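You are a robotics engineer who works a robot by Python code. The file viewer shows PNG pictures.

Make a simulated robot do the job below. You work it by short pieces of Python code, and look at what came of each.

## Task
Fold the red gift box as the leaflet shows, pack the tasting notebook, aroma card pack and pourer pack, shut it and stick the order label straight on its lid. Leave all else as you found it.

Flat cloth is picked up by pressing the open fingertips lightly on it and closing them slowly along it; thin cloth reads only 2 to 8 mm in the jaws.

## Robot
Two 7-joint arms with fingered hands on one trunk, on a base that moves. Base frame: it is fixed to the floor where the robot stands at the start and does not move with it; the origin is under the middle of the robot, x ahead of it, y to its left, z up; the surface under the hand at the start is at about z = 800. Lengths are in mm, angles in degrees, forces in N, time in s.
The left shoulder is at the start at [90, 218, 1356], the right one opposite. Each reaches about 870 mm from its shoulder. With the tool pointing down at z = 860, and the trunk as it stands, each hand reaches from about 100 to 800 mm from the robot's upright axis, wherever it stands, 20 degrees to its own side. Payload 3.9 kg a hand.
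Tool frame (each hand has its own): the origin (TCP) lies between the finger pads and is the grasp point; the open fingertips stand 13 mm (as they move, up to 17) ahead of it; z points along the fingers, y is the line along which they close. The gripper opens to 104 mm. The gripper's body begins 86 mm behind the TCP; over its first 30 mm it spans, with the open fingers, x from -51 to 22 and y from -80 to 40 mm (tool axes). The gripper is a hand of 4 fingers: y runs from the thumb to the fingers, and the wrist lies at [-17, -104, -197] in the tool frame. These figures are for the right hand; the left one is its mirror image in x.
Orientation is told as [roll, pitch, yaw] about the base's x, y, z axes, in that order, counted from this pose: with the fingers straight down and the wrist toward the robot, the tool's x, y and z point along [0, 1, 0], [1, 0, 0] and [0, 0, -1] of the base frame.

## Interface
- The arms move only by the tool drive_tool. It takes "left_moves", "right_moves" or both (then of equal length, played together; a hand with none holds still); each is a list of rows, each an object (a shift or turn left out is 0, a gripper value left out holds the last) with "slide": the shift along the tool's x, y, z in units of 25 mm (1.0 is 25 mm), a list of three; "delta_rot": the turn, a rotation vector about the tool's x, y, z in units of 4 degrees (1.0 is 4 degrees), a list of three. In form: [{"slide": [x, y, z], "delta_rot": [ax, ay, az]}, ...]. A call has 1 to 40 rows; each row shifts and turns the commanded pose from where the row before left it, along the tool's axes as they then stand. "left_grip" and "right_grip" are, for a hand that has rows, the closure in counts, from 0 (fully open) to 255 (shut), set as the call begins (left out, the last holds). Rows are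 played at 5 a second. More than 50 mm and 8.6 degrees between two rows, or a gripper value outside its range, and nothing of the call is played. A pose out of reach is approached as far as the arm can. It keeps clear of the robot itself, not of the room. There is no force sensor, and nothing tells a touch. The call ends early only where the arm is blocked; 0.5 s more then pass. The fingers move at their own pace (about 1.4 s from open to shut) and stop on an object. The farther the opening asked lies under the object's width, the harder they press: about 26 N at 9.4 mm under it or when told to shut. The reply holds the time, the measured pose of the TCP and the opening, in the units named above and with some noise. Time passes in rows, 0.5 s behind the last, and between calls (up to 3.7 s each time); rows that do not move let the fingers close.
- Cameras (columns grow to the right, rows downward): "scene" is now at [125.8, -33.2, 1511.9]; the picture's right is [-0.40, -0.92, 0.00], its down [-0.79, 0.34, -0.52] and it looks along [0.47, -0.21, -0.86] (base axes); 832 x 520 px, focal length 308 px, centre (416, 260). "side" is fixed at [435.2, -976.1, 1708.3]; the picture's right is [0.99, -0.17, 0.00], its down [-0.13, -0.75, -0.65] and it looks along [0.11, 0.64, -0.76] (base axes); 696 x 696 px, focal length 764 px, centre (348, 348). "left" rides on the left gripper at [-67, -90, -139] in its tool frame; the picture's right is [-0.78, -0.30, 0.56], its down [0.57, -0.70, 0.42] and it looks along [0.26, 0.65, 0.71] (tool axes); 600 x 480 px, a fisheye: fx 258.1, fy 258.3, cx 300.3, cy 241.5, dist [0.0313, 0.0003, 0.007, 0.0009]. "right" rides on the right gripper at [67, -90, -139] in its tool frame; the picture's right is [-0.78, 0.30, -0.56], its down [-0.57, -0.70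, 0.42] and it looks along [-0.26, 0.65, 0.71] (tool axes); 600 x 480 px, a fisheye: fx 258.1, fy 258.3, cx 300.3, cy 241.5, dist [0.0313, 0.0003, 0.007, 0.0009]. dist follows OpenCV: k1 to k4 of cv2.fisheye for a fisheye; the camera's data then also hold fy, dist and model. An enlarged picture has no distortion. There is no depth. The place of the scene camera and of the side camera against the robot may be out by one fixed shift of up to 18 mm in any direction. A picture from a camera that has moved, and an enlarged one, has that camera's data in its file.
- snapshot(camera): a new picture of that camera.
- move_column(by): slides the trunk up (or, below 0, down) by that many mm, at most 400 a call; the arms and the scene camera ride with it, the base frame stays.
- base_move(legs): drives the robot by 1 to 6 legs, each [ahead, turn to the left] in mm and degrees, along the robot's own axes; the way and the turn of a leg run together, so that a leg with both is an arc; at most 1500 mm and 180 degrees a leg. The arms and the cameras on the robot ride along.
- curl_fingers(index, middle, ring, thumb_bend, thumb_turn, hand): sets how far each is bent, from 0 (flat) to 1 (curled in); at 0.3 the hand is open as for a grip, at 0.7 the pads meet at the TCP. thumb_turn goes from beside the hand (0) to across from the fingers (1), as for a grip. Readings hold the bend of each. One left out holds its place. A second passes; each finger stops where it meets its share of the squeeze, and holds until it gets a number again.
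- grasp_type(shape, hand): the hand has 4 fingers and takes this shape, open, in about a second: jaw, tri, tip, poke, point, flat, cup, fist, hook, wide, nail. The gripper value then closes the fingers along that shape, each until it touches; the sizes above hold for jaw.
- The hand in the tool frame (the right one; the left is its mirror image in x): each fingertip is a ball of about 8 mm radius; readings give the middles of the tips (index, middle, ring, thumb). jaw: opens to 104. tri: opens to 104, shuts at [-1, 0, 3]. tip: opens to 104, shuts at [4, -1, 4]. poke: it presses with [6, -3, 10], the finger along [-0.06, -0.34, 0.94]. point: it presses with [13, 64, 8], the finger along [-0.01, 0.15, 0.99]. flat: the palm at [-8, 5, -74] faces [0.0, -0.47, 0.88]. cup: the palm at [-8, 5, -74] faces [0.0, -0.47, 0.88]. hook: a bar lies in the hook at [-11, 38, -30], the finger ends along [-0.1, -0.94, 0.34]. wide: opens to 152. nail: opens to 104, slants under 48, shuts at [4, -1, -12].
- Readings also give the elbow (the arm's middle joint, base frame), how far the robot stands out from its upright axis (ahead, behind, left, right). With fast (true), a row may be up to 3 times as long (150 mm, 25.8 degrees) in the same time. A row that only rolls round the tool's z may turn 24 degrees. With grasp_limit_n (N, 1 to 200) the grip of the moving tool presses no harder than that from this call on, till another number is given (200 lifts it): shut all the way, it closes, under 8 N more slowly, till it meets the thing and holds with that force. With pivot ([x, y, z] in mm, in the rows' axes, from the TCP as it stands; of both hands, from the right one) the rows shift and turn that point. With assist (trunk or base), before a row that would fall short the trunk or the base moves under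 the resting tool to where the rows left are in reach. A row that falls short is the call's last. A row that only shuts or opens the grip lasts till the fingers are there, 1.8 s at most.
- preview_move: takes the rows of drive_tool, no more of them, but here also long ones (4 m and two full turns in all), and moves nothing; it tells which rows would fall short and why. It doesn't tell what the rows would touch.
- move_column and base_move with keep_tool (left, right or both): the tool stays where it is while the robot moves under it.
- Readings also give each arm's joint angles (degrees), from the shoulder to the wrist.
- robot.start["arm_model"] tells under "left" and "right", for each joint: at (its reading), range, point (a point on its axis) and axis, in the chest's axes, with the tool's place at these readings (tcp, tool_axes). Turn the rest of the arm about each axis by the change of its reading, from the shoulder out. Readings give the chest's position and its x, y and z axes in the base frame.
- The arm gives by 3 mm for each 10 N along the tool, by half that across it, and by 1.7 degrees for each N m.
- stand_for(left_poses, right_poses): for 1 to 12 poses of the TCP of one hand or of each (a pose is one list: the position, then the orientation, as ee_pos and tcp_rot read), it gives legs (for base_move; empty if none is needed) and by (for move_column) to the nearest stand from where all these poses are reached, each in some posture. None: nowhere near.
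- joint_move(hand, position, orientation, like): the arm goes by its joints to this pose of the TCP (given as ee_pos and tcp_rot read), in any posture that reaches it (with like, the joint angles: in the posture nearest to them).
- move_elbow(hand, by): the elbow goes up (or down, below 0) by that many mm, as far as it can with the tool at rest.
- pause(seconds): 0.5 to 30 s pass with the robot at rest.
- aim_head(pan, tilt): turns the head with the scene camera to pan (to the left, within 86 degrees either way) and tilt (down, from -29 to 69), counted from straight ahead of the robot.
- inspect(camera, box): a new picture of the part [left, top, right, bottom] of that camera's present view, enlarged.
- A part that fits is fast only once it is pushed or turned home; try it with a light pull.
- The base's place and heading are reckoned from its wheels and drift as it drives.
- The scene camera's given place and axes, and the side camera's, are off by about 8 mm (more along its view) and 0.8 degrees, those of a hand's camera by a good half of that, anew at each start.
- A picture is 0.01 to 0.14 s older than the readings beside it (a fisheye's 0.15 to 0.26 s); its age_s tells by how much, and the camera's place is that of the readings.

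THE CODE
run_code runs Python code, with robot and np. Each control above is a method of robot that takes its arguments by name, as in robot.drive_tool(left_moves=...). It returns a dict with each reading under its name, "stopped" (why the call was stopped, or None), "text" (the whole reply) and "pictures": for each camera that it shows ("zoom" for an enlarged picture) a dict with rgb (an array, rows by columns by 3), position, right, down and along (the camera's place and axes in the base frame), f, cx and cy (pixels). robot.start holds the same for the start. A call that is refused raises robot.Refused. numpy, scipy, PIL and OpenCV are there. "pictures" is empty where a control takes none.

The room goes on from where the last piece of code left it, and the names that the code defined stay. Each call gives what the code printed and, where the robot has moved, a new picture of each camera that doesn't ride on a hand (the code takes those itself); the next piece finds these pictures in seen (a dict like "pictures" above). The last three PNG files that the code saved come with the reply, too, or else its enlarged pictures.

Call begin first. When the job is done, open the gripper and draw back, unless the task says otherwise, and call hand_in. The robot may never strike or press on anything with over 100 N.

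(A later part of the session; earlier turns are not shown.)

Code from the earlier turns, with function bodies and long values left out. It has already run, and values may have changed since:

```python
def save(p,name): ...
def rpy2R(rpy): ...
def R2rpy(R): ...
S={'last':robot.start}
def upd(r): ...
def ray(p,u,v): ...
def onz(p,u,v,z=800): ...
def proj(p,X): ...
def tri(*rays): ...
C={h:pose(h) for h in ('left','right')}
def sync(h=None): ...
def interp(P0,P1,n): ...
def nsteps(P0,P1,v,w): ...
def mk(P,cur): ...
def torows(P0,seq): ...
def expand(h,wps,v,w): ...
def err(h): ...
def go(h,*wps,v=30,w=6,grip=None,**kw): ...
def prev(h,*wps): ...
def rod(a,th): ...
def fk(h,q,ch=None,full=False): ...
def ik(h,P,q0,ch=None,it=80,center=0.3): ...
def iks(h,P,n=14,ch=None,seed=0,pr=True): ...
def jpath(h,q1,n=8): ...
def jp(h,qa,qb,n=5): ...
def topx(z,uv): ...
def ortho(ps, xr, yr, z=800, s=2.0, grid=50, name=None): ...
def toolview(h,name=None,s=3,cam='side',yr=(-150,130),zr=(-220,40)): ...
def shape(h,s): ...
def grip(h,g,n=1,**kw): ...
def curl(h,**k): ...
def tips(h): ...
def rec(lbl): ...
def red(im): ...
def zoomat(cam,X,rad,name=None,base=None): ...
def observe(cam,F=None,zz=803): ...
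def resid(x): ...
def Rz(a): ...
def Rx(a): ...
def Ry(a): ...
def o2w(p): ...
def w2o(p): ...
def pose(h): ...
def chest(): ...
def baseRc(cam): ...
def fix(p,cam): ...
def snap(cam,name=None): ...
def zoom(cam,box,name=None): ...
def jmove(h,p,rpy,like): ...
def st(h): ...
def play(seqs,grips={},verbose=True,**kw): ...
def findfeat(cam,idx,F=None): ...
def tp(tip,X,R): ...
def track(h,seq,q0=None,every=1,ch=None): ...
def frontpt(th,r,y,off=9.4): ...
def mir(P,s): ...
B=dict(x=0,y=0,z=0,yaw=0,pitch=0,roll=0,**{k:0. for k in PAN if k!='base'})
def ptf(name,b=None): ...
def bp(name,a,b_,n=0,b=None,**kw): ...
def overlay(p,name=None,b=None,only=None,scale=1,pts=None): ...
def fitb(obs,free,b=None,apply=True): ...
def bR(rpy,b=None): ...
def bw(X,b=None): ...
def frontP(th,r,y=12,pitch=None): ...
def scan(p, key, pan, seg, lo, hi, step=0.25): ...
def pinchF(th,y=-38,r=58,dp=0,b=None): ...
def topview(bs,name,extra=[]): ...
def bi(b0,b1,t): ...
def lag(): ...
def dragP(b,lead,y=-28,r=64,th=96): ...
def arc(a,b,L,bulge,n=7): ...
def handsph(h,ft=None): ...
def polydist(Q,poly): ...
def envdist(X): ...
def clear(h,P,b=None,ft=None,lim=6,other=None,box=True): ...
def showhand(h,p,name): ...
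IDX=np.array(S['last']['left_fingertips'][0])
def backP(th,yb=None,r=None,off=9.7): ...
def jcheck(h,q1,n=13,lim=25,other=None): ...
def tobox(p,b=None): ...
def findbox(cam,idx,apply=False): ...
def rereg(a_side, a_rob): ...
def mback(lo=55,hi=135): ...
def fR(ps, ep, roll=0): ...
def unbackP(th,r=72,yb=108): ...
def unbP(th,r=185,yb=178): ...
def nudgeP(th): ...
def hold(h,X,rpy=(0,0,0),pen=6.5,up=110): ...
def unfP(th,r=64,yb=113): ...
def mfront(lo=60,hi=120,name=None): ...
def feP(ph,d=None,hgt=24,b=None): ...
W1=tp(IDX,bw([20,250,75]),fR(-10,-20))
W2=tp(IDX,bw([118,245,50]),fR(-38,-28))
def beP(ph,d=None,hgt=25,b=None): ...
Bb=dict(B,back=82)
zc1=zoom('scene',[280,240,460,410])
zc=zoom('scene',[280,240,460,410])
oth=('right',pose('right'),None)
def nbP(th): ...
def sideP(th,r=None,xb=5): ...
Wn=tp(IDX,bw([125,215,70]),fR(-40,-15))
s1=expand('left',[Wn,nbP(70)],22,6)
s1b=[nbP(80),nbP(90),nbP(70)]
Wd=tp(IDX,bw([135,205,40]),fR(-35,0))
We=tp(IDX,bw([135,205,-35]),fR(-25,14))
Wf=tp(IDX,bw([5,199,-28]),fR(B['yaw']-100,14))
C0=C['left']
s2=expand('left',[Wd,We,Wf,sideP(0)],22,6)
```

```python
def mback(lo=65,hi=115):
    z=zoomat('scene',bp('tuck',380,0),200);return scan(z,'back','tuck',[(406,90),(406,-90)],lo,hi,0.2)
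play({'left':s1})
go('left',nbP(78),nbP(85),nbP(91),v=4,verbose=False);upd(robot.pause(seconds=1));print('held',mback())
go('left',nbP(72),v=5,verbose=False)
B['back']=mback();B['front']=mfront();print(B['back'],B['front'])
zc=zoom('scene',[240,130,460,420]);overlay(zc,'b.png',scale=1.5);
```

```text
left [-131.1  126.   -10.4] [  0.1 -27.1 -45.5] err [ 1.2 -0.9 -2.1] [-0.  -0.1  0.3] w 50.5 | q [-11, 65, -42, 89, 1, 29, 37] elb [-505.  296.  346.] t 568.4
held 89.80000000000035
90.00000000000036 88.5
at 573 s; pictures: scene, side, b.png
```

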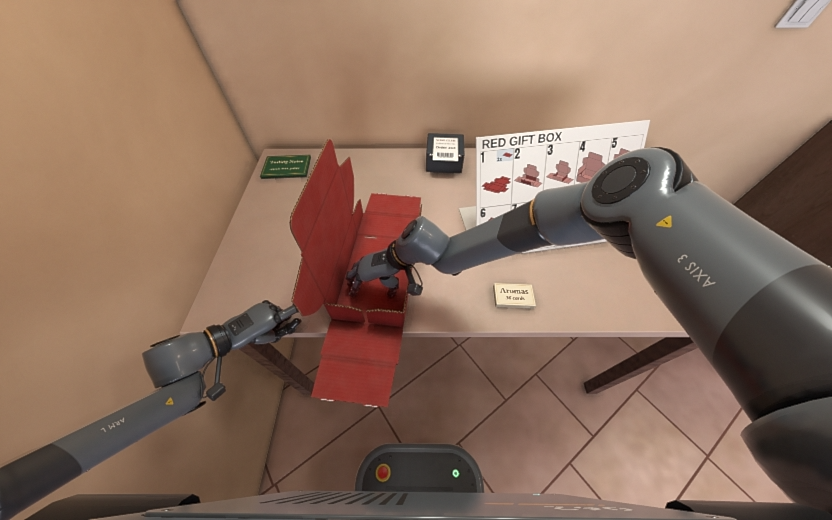

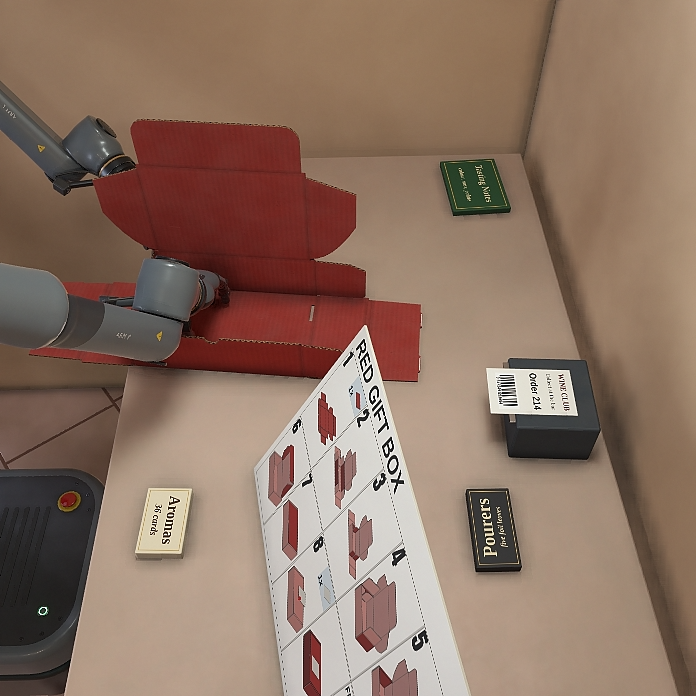

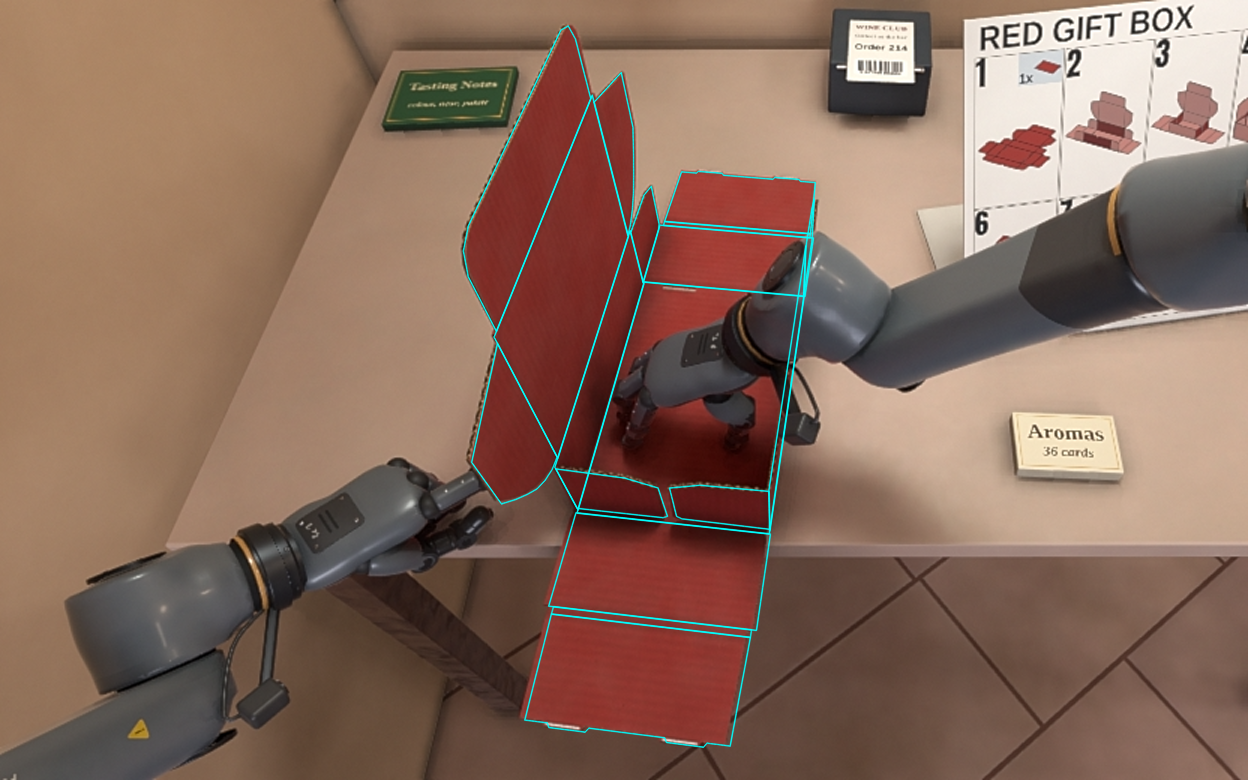

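```python
B.update(yaw=83.9,y=-63.0)
Wf=tp(IDX,bw([5,199,-28]),fR(B['yaw']-100,16))
def sideP(th,r=None,xb=5):
    r=np.interp(th,[0,90],[68,60]) if r is None else r
    return tp(IDX,bp('outL',xb,131+r,-9.7,outL=th),fR(B['yaw']-100,np.interp(th,[0,45,90],[16,2,-12])))
go('left',Wd,We,Wf,v=22)
go('left',sideP(0),*[sideP(t) for t in range(5,51,5)],v=6);st('right')
zc1=zoom('scene',[280,240,460,410]);overlay(zc1,'a.png',b=dict(B,outL=48),only=['beL','feL','base','outL','inL'],scale=1.5)
go('left',*[sideP(t) for t in list(range(55,92,5))+[92]],v=6);st('right');print(tips('left')[0],sideP(92)[0]+sideP(92)[1]@IDX)
zc=zoom('scene',[280,240,460,410]);overlay(zc,'b.png',b=dict(B,outL=90),only=['beL','feL','base','outL','inL'],scale=1.5)
overlay(snap('right'),'c.png',b=dict(B,outL=90),only=['beL','feL','base','outL','inL'],scale=1.7);
```

```text
left [-217.7  -12.9 -121.1] [ -0.  -57.9 -15.9] err [ 1.1 -0.9  0.7] [0.  0.1 0.2] w 51.0 | q [-21, 12, -34, 54, 15, 66, -8] elb [-568.   79.  214.] t 576.5
left [-222.    -7.6  -39.3] [  0.2 -42.3 -16.1] err [ 0.3 -0.2 -1. ] [0.2 0.1 0.1] w 54.8 | q [-43, 18, -27, 100, 10, 25, -9] elb [-673.  103.  268.] t 581.4
right [-47.3 -69.2  14.4] [-0.1 -0.6 84.3] err [ 0.2 -0.7  6.4] [ 0.6 -0.2  0.1] w 76.1 | q [81, 19, -126, 70, 5, 12, 81] elb [-176. -403.  440.] t 581.4
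left [-197.9   -6.9   -7.5] [ -0.1 -30.3 -16.1] err [-0.3  0.3 -0.8] [-0.2 -0.3 -0.1] w 57.1 | q [-44, 16, -24, 114, 6, -1, -8] elb [-678.   87.  271.] t 583.7
right [-45.7 -68.1  13. ] [-0.2 -0.5 84.2] err [1.8 0.4 5. ] [ 0.5 -0.2  0. ] w 76.0 | q [81, 19, -126, 70, 5, 12, 81] elb [-176. -403.  440.] t 583.7
[-133.7  -43.    72. ] [-134.   -43.3   61.7]
at 584 s; pictures: scene, side, a.png, b.png, c.png
```

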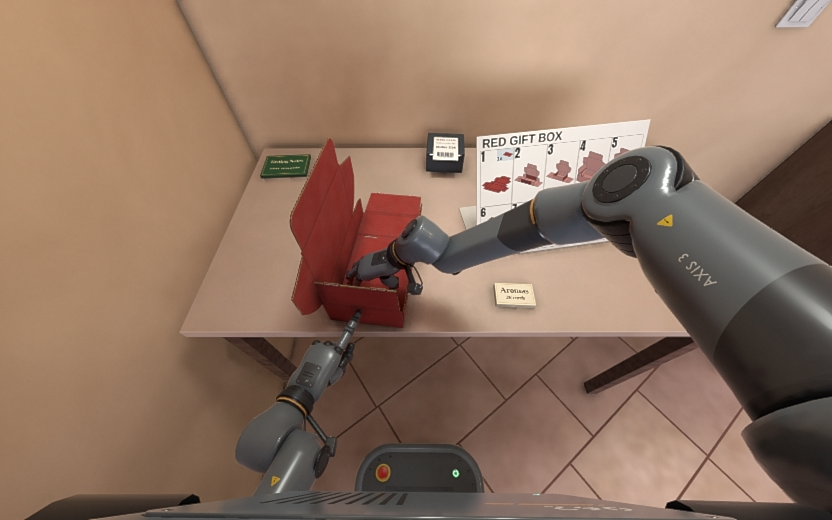

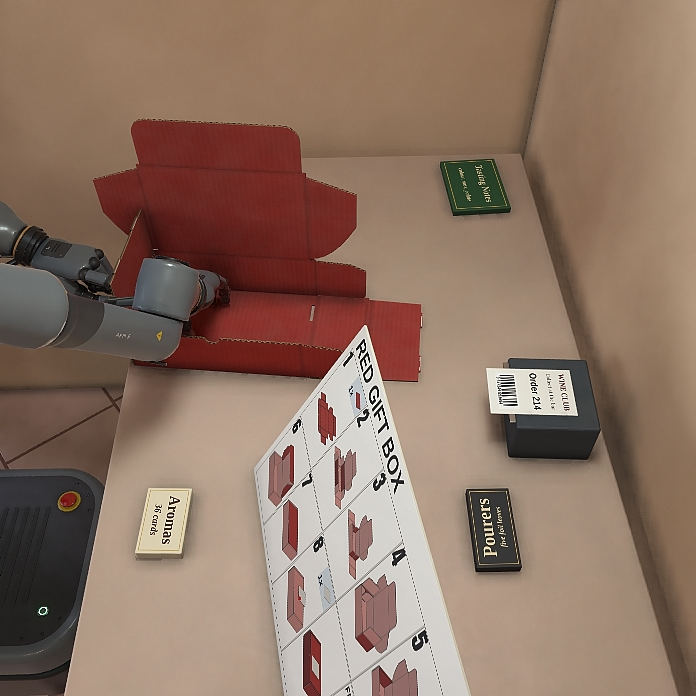

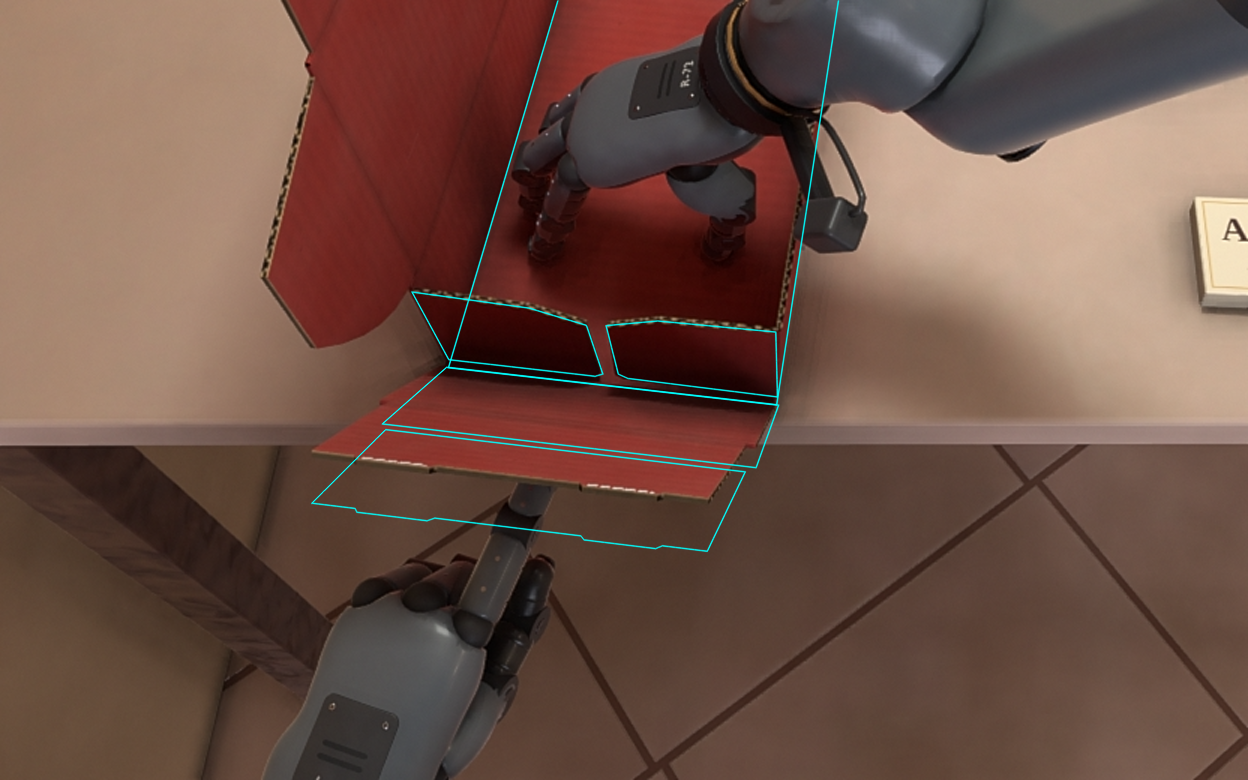

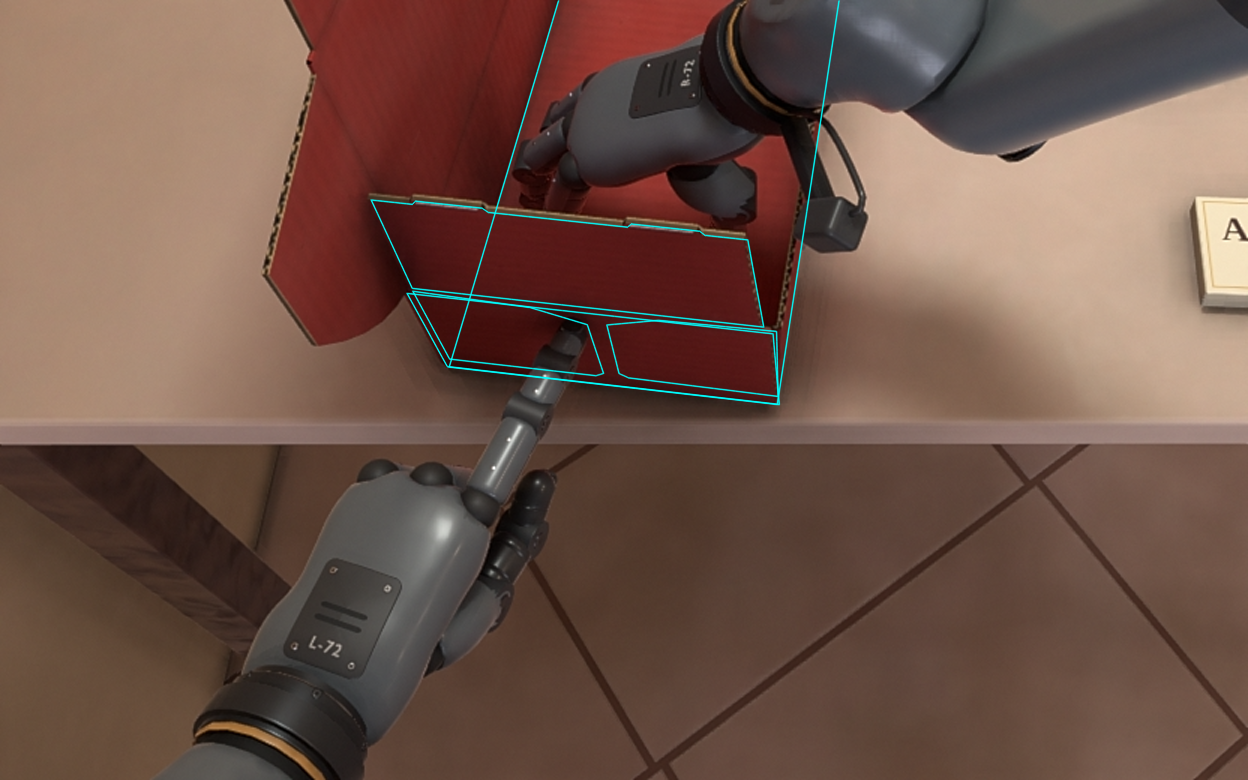

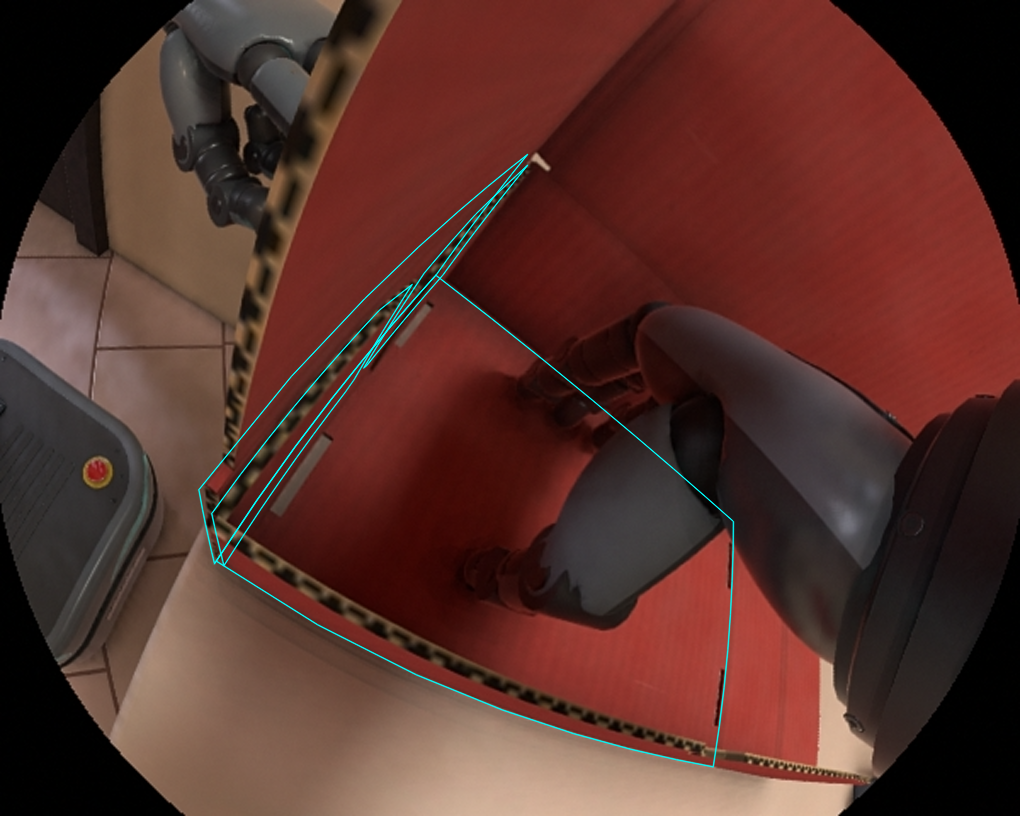

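```python
upd(robot.pause(seconds=6))
go('left',*[sideP(t) for t in range(86,44,-5)],v=6)
go('left',tp(IDX,bw([10,270,80]),fR(-12,-10)),v=20)
zc=zoom('scene',[280,240,460,410]);overlay(zc,'b.png',b=dict(B,outL=70),only=['beL','feL','base','outL','inL'],scale=1.5)
go('right',(C['right'][0]+[0,0,13],None),v=6,verbose=False)
go('right',(bw([-10,-25,22]),None),v=15,verbose=False);go('right',(bw([-10,-25,7.5]),None),v=5)
shape('left','jaw');upd(robot.pause(seconds=0.6))
JT={}
for g in (0,60,100,130,160,190,220,240):
    grip('left',g,n=3);JT[g]=np.array(S['last']['left_fingertips']);print(g,S['last']['left_gripper_width'],JT[g].tolist())
```

```text
left [-223.9   -8.6  -42.4] [ -0.  -43.5 -15.8] err [-0.2 -1.   0.3] [0.1 0.2 0.3] w 50.8 | q [-42, 18, -28, 98, 10, 28, -9] elb [-672.  102.  267.] t 591.8
left [-327.6    5.1    8.2] [  0.2 -31.8 -11.7] err [ 0.2 -1.5 -0.9] [0.2 0.2 0.4] w 50.8 | q [-67, 21, -27, 121, 11, 17, -16] elb [-756.   84.  365.] t 593.5
right [ 26.7 -76.6  13.3] [ 0.  -0.3 84.3] err [-0.4 -1.   5.8] [ 0.3 -0.   0.1] w 76.3 | q [77, 11, -129, 44, 7, 30, 83] elb [-184. -364.  406.] t 596.8
0 95.7 [[-11.8, 55.7, 3.5], [11.4, 60.2, 4.1], [35.4, 59.8, 0.0], [0.0, -60.0, 1.0]]
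60 80.3 [[-10.8, 47.1, 4.0], [10.9, 47.8, 4.7], [34.3, 47.5, 0.0], [-0.7, -49.4, 3.3]]
100 63.6 [[-10.7, 38.4, 4.5], [11.2, 39.8, 4.2], [32.5, 39.0, -0.6], [-0.2, -39.7, 2.6]]
130 50.4 [[-10.9, 32.7, 3.3], [11.1, 32.8, 4.4], [32.3, 33.0, -0.2], [0.4, -33.8, 3.2]]
160 38.5 [[-8.6, 26.6, 4.7], [11.0, 27.3, 4.1], [32.9, 27.6, 0.7], [-0.4, -29.3, 2.9]]
190 27.4 [[-8.9, 21.2, 4.3], [11.0, 20.7, 3.7], [30.7, 22.2, 0.3], [-0.2, -21.7, 2.1]]
220 14.1 [[-8.6, 14.3, 3.2], [11.0, 15.1, 4.8], [31.3, 16.4, 0.4], [-0.5, -17.0, 3.1]]
240 5.5 [[-7.9, 11.0, 5.3], [10.9, 10.4, 3.6], [30.0, 11.7, -0.8], [-0.7, -11.6, 2.8]]
at 608 s; pictures: scene, side, b.png
```

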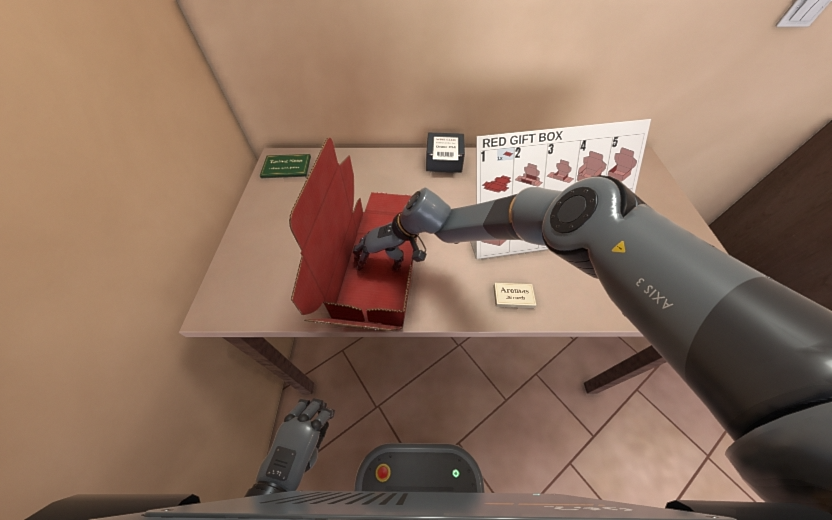

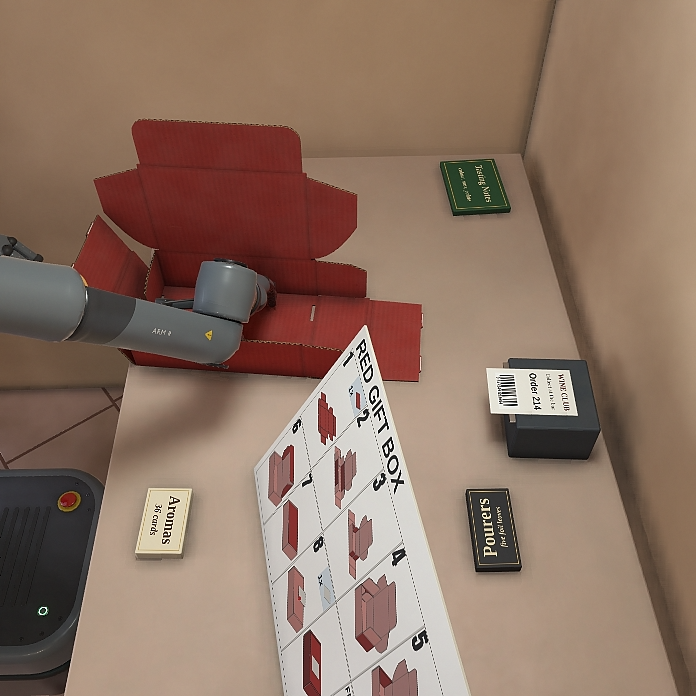

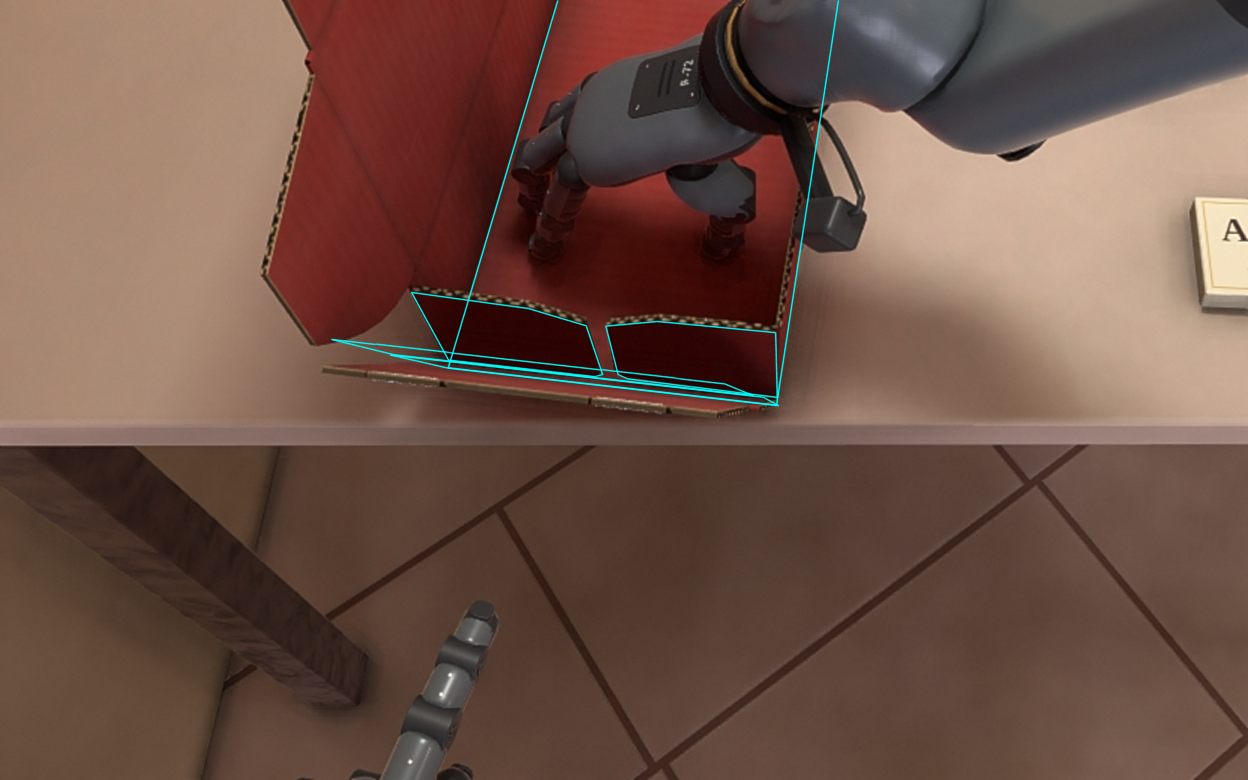

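```python
B['outL']=65
gs=sorted(JT);JT[0]=np.array([[-11.8,58.3,2.7],[11.8,59.6,3.5],[35.2,59.8,0.2],[0.3,-59.5,0.9]])
def jt(g,h='left'):
    A=np.array([JT[k_] for k_ in gs]);T=np.array([[np.interp(g,gs,A[:,i,j]) for j in range(3)] for i in range(4)])
    return T if h=='left' else T*[-1,1,1]
def rollB(be,out=90,sd='L'): return dict(B,**{'out'+sd:out,'sp'+sd:be/2,'in'+sd:be/2})
def rollP(be,g,out=90,sd='L',h='left',d=None):
    sg=1 if sd=='L' else -1
    d=np.interp(be,[0,90,180],[64,60,52]) if d is None else d
    pit=np.interp(be,[0,60,90,120,150],[-42,-32,-22,-10,0])
    return tp(jt(g,h)[1],bp('in'+sd,0,sg*(219+d),-9.7,b=rollB(be,out,sd)),bR([0,pit,-90*sg]))
def tb(X): return (np.array(X)-[B['x'],B['y'],0])@Rz(B['yaw'])
def gfor(be,sd='L',h='left',gap=2):
    best=0
    for g in range(0,241,2):
        P=rollP(be,g,sd=sd,h=h);t=tb(P[0]+P[1]@jt(g,h)[3])
        if abs(t[1])>=140.7+gap: best=g
    return best
oth=('right',pose('right'),None)
plan=[(0,0,58),(0,0,75),(0,0,90)]+[(be,0,90) for be in (20,40,60,75)]+[(be,gfor(be),90) for be in (90,105,120,135,150,165,175)]
for be,g,out in plan:
    P=rollP(be,g,out);print(be,g,out,tb(P[0]),{k_:v for k_,v in clear('left',P,b=rollB(be,out),ft=jt(g),other=oth,lim=8).items()})
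P0=rollP(0,0,50)
seq=expand('left',[P0],25,6)
for i,P in enumerate(seq): 
    c=clear('left',P,ft=jt(0),other=oth,lim=8)
    if c: print(i,c)
track('left',seq+[rollP(*p_) for p_ in plan],every=2);
```

```text
0 0 58 [-11.8 266.4  87.9] {'idx/inL': 4, 'idxtip/inL': 1, 'mid/inL': -2, 'midtip/inL': 0, 'ring/inL': -1, 'ringtip/inL': 0}
0 0 75 [-11.8 226.3 108.4] {'idx/inL': 8, 'idxtip/inL': 2, 'mid/inL': 2, 'midtip/inL': 0, 'ring/inL': 5, 'ringtip/inL': 1}
0 0 90 [-11.8 187.3 116.1] {'idxtip/inL': 2, 'mid/inL': 6, 'midtip/inL': 0, 'ringtip/inL': 2}
20 0 90 [-11.8 166.2 117.4] {'idxtip/inL': 1, 'midtip/inL': 0, 'ringtip/inL': 3}
40 0 90 [-11.8 147.  111.3] {'idxtip/inL': 1, 'midtip/inL': 0, 'ringtip/inL': 3}
60 0 90 [-11.8 132.1  99. ] {'idxtip/inL': 1, 'midtip/inL': 0, 'ringtip/inL': 3}
75 0 90 [-11.8 126.   89.3] {'idxtip/inL': 1, 'midtip/inL': 0, 'ringtip/inL': 3}
90 96 90 [-11.2 106.   86.1] {'thtip/feL': 5, 'thtip/outL': 2, 'idxtip/inL': -1, 'midtip/inL': 0, 'ringtip/inL': 4}
105 102 90 [-11.2 106.   74.4] {'thtip/feL': 5, 'thtip/outL': 2, 'idxtip/inL': -1, 'midtip/inL': 0, 'ringtip/inL': 4}
120 116 90 [-11.1 107.6  64.1] {'thtip/feL': 5, 'thtip/outL': 2, 'idxtip/inL': 0, 'midtip/inL': 0, 'ringtip/inL': 3}
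135 138 90 [-11.1 110.6  54.5] {'thtip/feL': 5, 'thtip/outL': 2, 'idxtip/inL': 0, 'midtip/inL': 0, 'ringtip/inL': 3}
150 166 90 [-11.  115.5  46.5] {'thtip/feL': 6, 'thtip/outL': 3, 'idxtip/inL': -1, 'midtip/inL': 0, 'ringtip/inL': 2}
165 194 90 [-11.  121.8  39. ] {'thtip/feL': 5, 'thtip/outL': 2, 'idxtip/inL': 0, 'midtip/inL': 0, 'ringtip/inL': 2}
175 220 90 [-11.  125.9  37.1] {'idxtip/feL': 7, 'thtip/feL': 5, 'midtip/beL': 8, 'thtip/outL': 2, 'idx/inL': 8, 'idxtip/inL': -1, 'midtip/inL': 0, 'ringtip/inL': 2}
0 [-66.  19. -28. 124.  13.  17. -20.] e13 mg0 el [-757.   74.  359.] wr [-497.   46.  128.]
1 [-66.  17. -30. 126.  15.  18. -24.] e16 mg0 el [-757.   64.  356.] wr [-489.   29.  136.]
2 [-66.  15. -32. 128.  18.  18. -30.] e17 mg0 el [-757.   55.  354.] wr [-482.   12.  143.]
3 [-66.  14. -35. 130.  22.  19. -36.] e14 mg0 el [-756.   47.  353.] wr [-476.   -6.  151.]
4 [-66.  12. -35. 133.  24.  14. -39.] e10 mg0 el [-755.   38.  351.] wr [-463.   -8.  164.]
6 [-60.  -3. -33. 134.  16.  -2. -38.] e0 mg6 el [-718.  -27.  312.] wr [-390.  -16.  192.]
8 [-53. -13. -32. 129.  -3. -15. -24.] e0 mg10 el [-677.  -64.  286.] wr [-340.  -21.  211.]
10 [-42. -11. -30. 123. -21. -25.  -1.] e0 mg12 el [-646.  -42.  254.] wr [-303.  -25.  217.]
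12 [-26.   3. -31. 120. -25. -45.  20.] e0 mg24 el [-594.   36.  214.] wr [-255.  -30.  235.]
14 [-16.  13. -34. 118. -17. -60.  29.] e0 mg26 el [-548.   90.  204.] wr [-227.  -33.  241.]
16 [-13.  19. -37. 118. -12. -65.  34.] e0 mg26 el [-530.  121.  208.] wr [-221.  -33.  236.]
17 [-12.  22. -38. 118. -12. -64.  37.] e0 mg26 el [-529.  132.  211.] wr [-225.  -33.  234.]
at 608 s; pictures: none, as the robot has not moved
```

```python
grip('left',0,n=2)
o=iks('left',P0)
r=upd(robot.move_elbow(hand='left',by=70));sync('left');st('left')
def prevseq(h,seq):
    r=robot.preview_move(**{h+'_moves':torows(C[h],seq[:40])});print(r['text'].split('\n')[0:3])
seq=expand('left',[P0],25,6)
prevseq('left',seq+[rollP(*p_) for p_ in plan])
```

```text
[-14.2  61.7 -75.5 116.6 -91.9 -69.7 125. ] margin 27 elbow [-540.1  282.1  327.5] wrist [-485.4   -5.8  150.6]
[-32.   58.2 -58.4 137.8  90.   57.2 -76.3] margin 6 elbow [-608.7  265.5  339.6] wrist [-485.4   -5.7  150.5]
left [-328.5    7.1    8.2] [  0.1 -31.9 -11.7] err [0. 0. 0.] [0. 0. 0.] w 100.6 | q [-63, 32, -29, 127, 47, 18, -45] elb [-743.  141.  372.] t 611.8
['left hand would fall short: row 12, 13, 14, 15, 16 (row 12: joint 5 at its end (1 is at the shoulder); short by 7.0 mm and 2.0 degrees; another posture of the arm reaches the last pose; with assist the robot looks for a place from which the rows are in reach)', 'left fingertips at the last pose, as now bent (base frame): [[309.0, -150.0, 834.0], [319.0, -129.0, 834.0], [326.0, -106.0, 838.0], [201.0, -109.0, 838.0]]']
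at 612 s; pictures: scene, side
```

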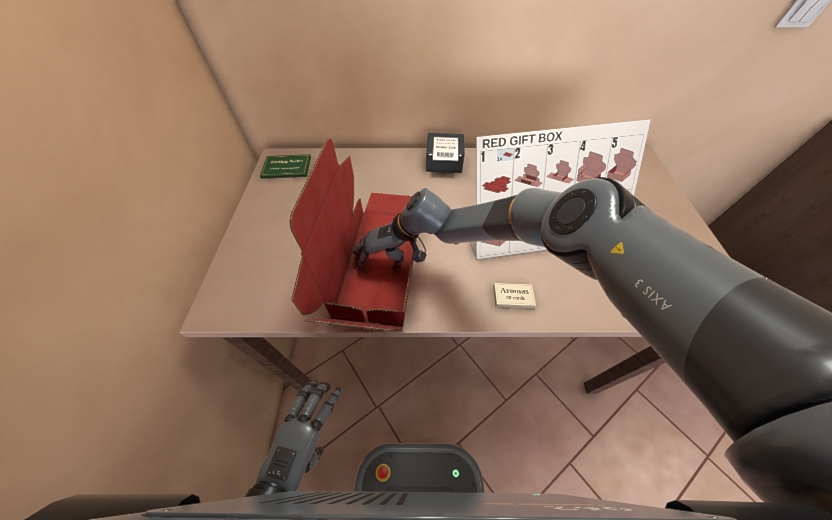

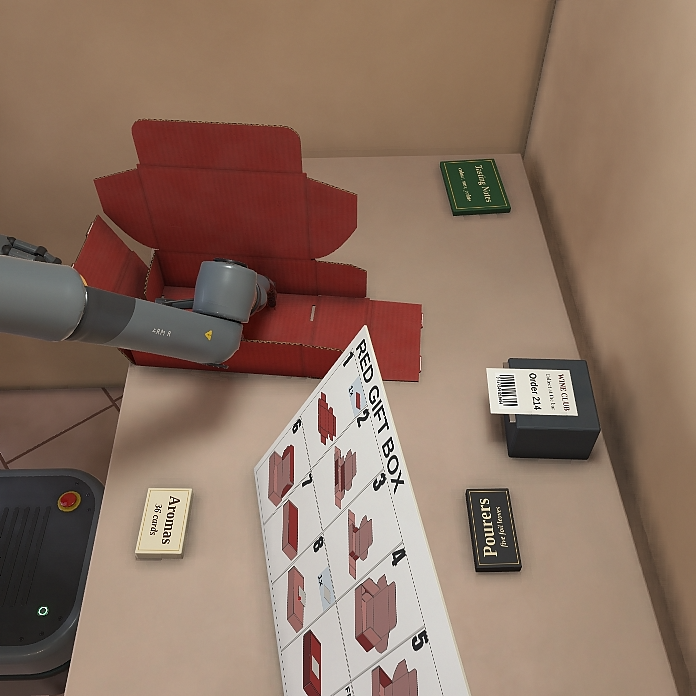

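```python
Pj=(P0[0]+[-15,40,0],P0[1])
q,e,mg,pts=ik('left',Pj,[-14,62,-75,117,-92,-70,125]);print(q,e,mg)
jcheck('left',q,lim=40,other=oth)
track('left',[P0]+[rollP(*p_) for p_ in plan],q,every=2);
```

```text
[-16.2  69.  -74.9 116.8 -94.3 -71.2 132.6] 2.9673135796061134e-13 27.222182344251564
0.00 [-327.    6.    9.] wr [-512.   61.  120.] el [-745.  139.  372.] {}
0.08 [-333.  -41.    4.] wr [-495.   57.  122.] el [-731.  156.  362.] {}
0.17 [-349.  -74.   -4.] wr [-479.   52.  126.] el [-716.  173.  353.] {}
0.25 [-368.  -91.  -16.] wr [-466.   45.  131.] el [-700.  190.  346.] {}
0.33 [-384.  -93.  -29.] wr [-456.   37.  137.] el [-684.  205.  340.] {}
0.42 [-393.  -83.  -41.] wr [-450.   29.  144.] el [-666.  220.  336.] {}
0.50 [-393.  -66.  -48.] wr [-448.   21.  150.] el [-648.  234.  335.] {}
0.58 [-383.  -45.  -50.] wr [-450.   15.  154.] el [-629.  247.  335.] {}
0.67 [-365.  -25.  -44.] wr [-455.   11.  158.] el [-611.  260.  337.] {}
0.75 [-342.   -9.  -28.] wr [-464.   10.  159.] el [-592.  271.  340.] {}
0.83 [-319.    0.   -2.] wr [-475.   13.  158.] el [-575.  282.  346.] {}
0.92 [-302.    1.   33.] wr [-488.   21.  155.] el [-557.  291.  354.] {}
1.00 [-294.   -5.   74.] wr [-500.   34.  151.] el [-541.  300.  363.] {}
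0 [-15.  61. -75. 116. -92. -69. 125.] e0 mg28 el [-543.  280.  329.] wr [-485.   -6.  151.]
2 [-12.  62. -69. 122. -84. -64. 118.] e0 mg22 el [-528.  283.  329.] wr [-429.  -12.  185.]
4 [ -9.  57. -62. 123. -71. -56. 109.] e0 mg21 el [-514.  271.  310.] wr [-365.  -19.  206.]
6 [ -8.  52. -57. 120. -58. -50.  97.] e0 mg24 el [-506.  253.  288.] wr [-319.  -24.  210.]
8 [ -3.  47. -54. 120. -37. -52.  80.] e0 mg24 el [-485.  238.  272.] wr [-271.  -28.  229.]
10 [  1.  45. -54. 121. -17. -59.  68.] e0 mg23 el [-464.  231.  266.] wr [-239.  -31.  240.]
12 [  4.  43. -53. 120.  -4. -65.  61.] e0 mg24 el [-447.  224.  263.] wr [-215.  -34.  243.]
14 [  2.  43. -53. 120.  -6. -64.  61.] e0 mg24 el [-459.  222.  260.] wr [-225.  -33.  234.]
at 612 s; pictures: none, as the robot has not moved
```

```python
jmove('left',Pj[0],Pj[1],q)
go('left',P0,v=15)
go('left',*[rollP(0,0,o_) for o_ in (56,62,68,74,80,86,90)],v=8)
go('left',*[rollP(be,0) for be in range(5,76,5)],v=8);st('right');print(S['last']['left_fingertips'])
zc=zoom('scene',[280,220,460,400]);overlay(zc,'b.png',b=rollB(75),only=['beL','feL','base','outL','inL','spL'],scale=1.5)
overlay(snap('right'),'c.png',b=rollB(75),only=['beL','feL','base','outL','inL'],scale=1.7);
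```

```text
left [-294.5   -4.3   73.6] [  0.1 -42.2  -6.2] [-16.7, 68.7, -74.4, 116.7, -94.8, -71.0, 132.4] None t 615.6
left [-278.1  -45.4   74.3] [  0.2 -42.1  -6.1] err [ 1.  -0.7 -0. ] [ 0.1 -0.1  0.1] w 100.6 | q [-16, 61, -74, 116, -92, -69, 125] elb [-541.  281.  325.] t 616.6
left [-183.9  -53.9  116. ] [  0.2 -42.1  -6.1] err [ 0.4  0.9 -0.1] [ 0.1 -0.1  0.1] w 102.0 | q [-8, 60, -67, 121, -78, -61, 115] elb [-508.  279.  318.] t 619.9
left [-123.2  -61.4   90.5] [  0.2 -27.1  -6.1] err [ 0.  -0.1  1.2] [ 0.2 -0.1  0.1] w 102.8 | q [2, 55, -64, 121, -47, -56, 96] elb [-462.  266.  299.] t 623.4
right [ 26.7 -76.9  13.1] [-0.  -0.1 84.1] err [-0.3 -1.3  5.6] [ 0.1 -0.  -0.1] w 76.2 | q [78, 11, -129, 44, 7, 30, 83] elb [-188. -364.  407.] t 623.4
[[-12.3, 57.2, 3.0], [10.8, 61.1, 3.3], [34.3, 59.7, 0.7], [0.1, -59.9, 1.3]]
at 623 s; pictures: scene, side, b.png, c.png
```

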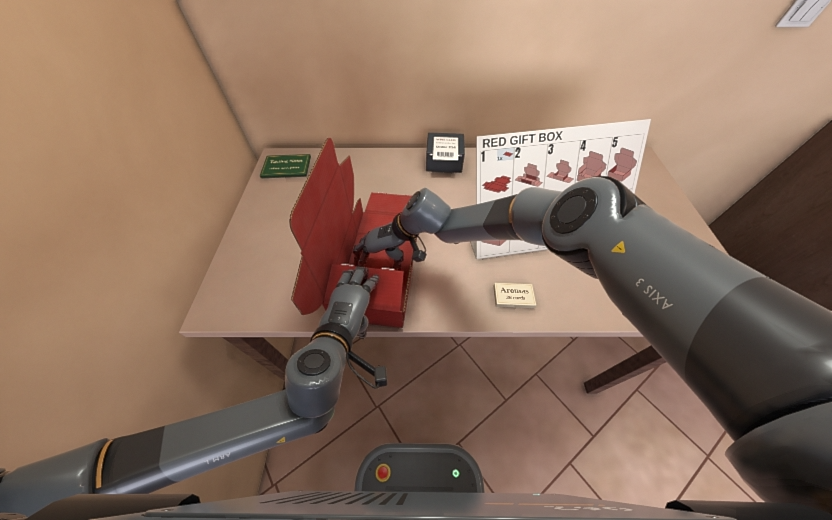

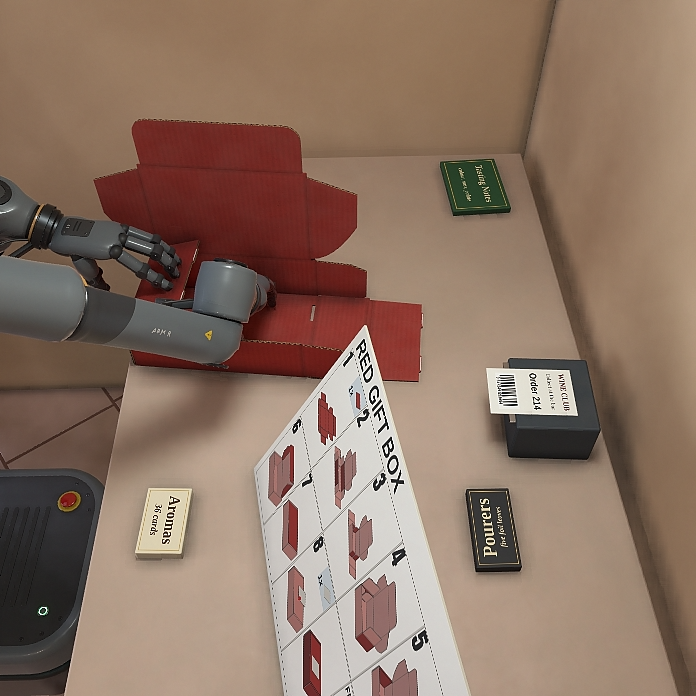

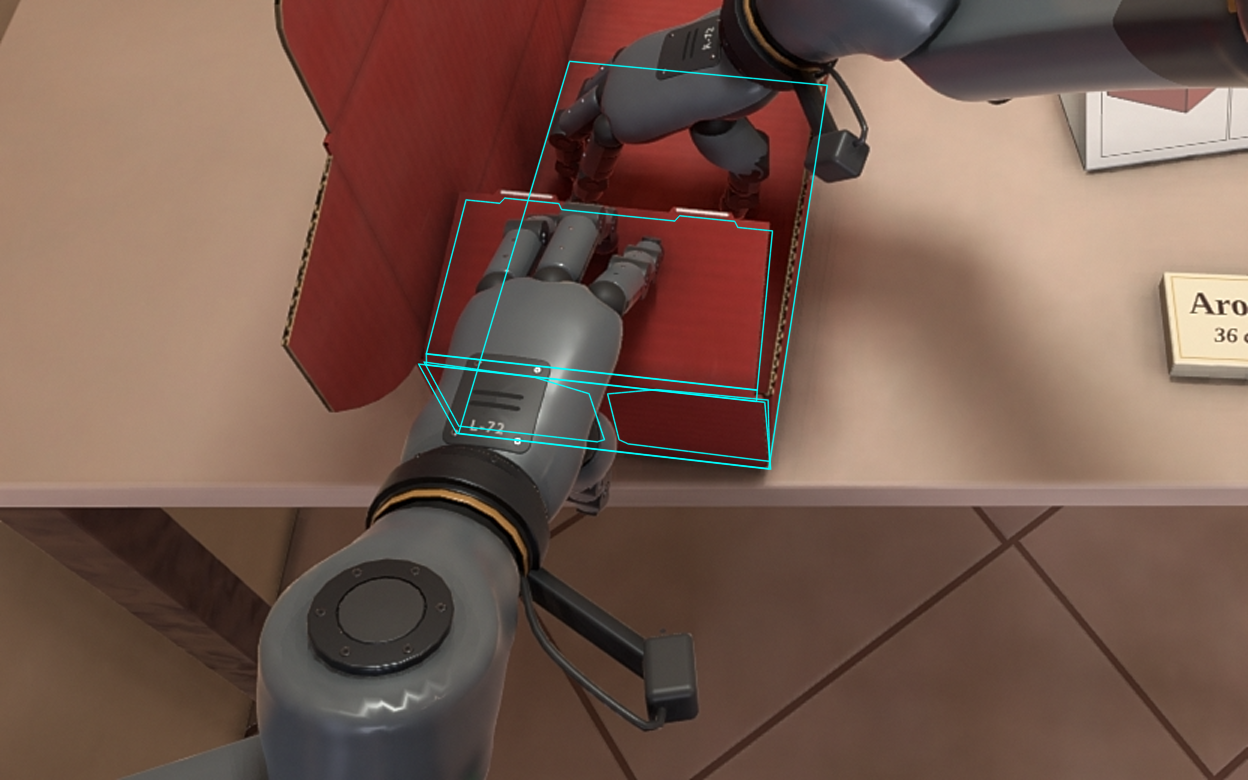

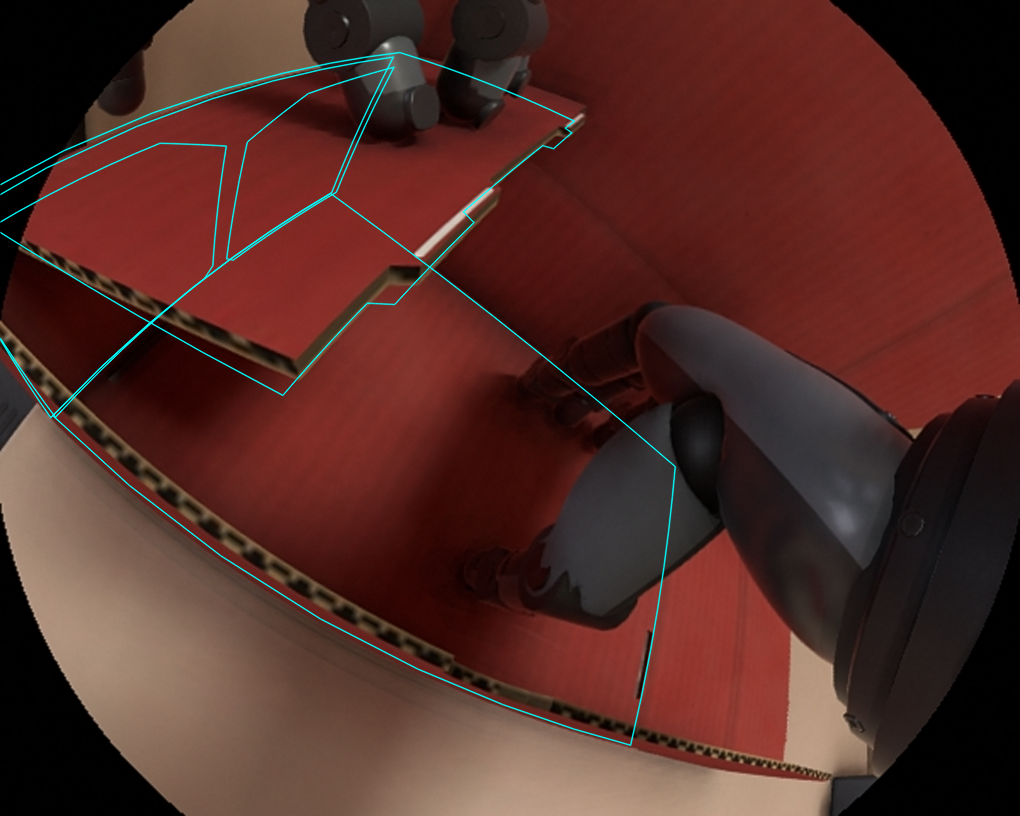

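```python
def rollseq(steps,sd='L',h='left',gap=2):
    for be,g in steps:
        g=gfor(be,sd,h,gap) if g is None else g
        P=rollP(be,g,sd=sd,h=h);play({h:interp(C[h],P,2)},{h:g},verbose=False)
        print(be,g,'err',err(h)[0],'tips',tb(tips(h)[1]),tb(tips(h)[3]))
rollseq([(78,20),(81,40),(84,60),(87,78),(91,94),(98,94),(106,104),(114,104),(122,118)])
overlay(snap('right'),'a.png',b=rollB(122),only=['base','outL','inL'],scale=1.7)
rollseq([(129,130),(136,140),(143,152),(150,166)])
overlay(snap('right'),'c.png',b=rollB(150),only=['base','outL','inL'],scale=1.7)
zc=zoom('scene',[280,220,460,400]);overlay(zc,'b.png',b=rollB(150),only=['base','outL','spL','front','back'],scale=1.5);
```

```text
78 20 err [ 1.1 -0.1  1.1] tips [ -0.1  71.1 111.3] [-11.4 170.1  64. ]
81 40 err [ 1.2 -0.8 -0.2] tips [ -1.2  69.4 105.7] [-12.  145.6  69.1]
84 60 err [-0.7  1.   0.5] tips [  1.3  69.  104.5] [-10.8 157.   67.1]
87 78 err [-0.9 -1.3  0.3] tips [ -1.   70.  100.6] [-12.6 144.5  71.1]
91 94 err [ 0.4 -1.2  0.6] tips [-1.8 66.7 96.9] [-12.2 143.3  67.6]
98 94 err [ 0.3 -0.8  0.9] tips [-0.5 64.1 91.2] [-11.5 144.8  64.6]
106 104 err [ 0.  -0.1  0.3] tips [-0.5 68.1 80.2] [-11.3 142.5  60.2]
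114 104 err [2.5 0.2 0.9] tips [ 0.5 65.8 73.2] [-10.7 143.9  56.2]
122 118 err [0.4 0.3 0.6] tips [-0.4 70.6 65. ] [-11.2 141.2  54.6]
129 130 err [-0.1 -0.1  2.3] tips [-0.3 74.5 60.6] [-11.5 142.1  53.3]
136 140 err [ 0.2 -2.1 -0.3] tips [-1.9 78.6 51.8] [-13.3 142.6  47.8]
143 152 err [-0.2 -0.5  0.9] tips [-0.4 84.  48.3] [-11.8 138.9  46.2]
150 166 err [0.9 0.  1.6] tips [-0.1 87.9 44.2] [-10.9 137.2  45.7]
at 636 s; pictures: scene, side, a.png, c.png, b.png
```

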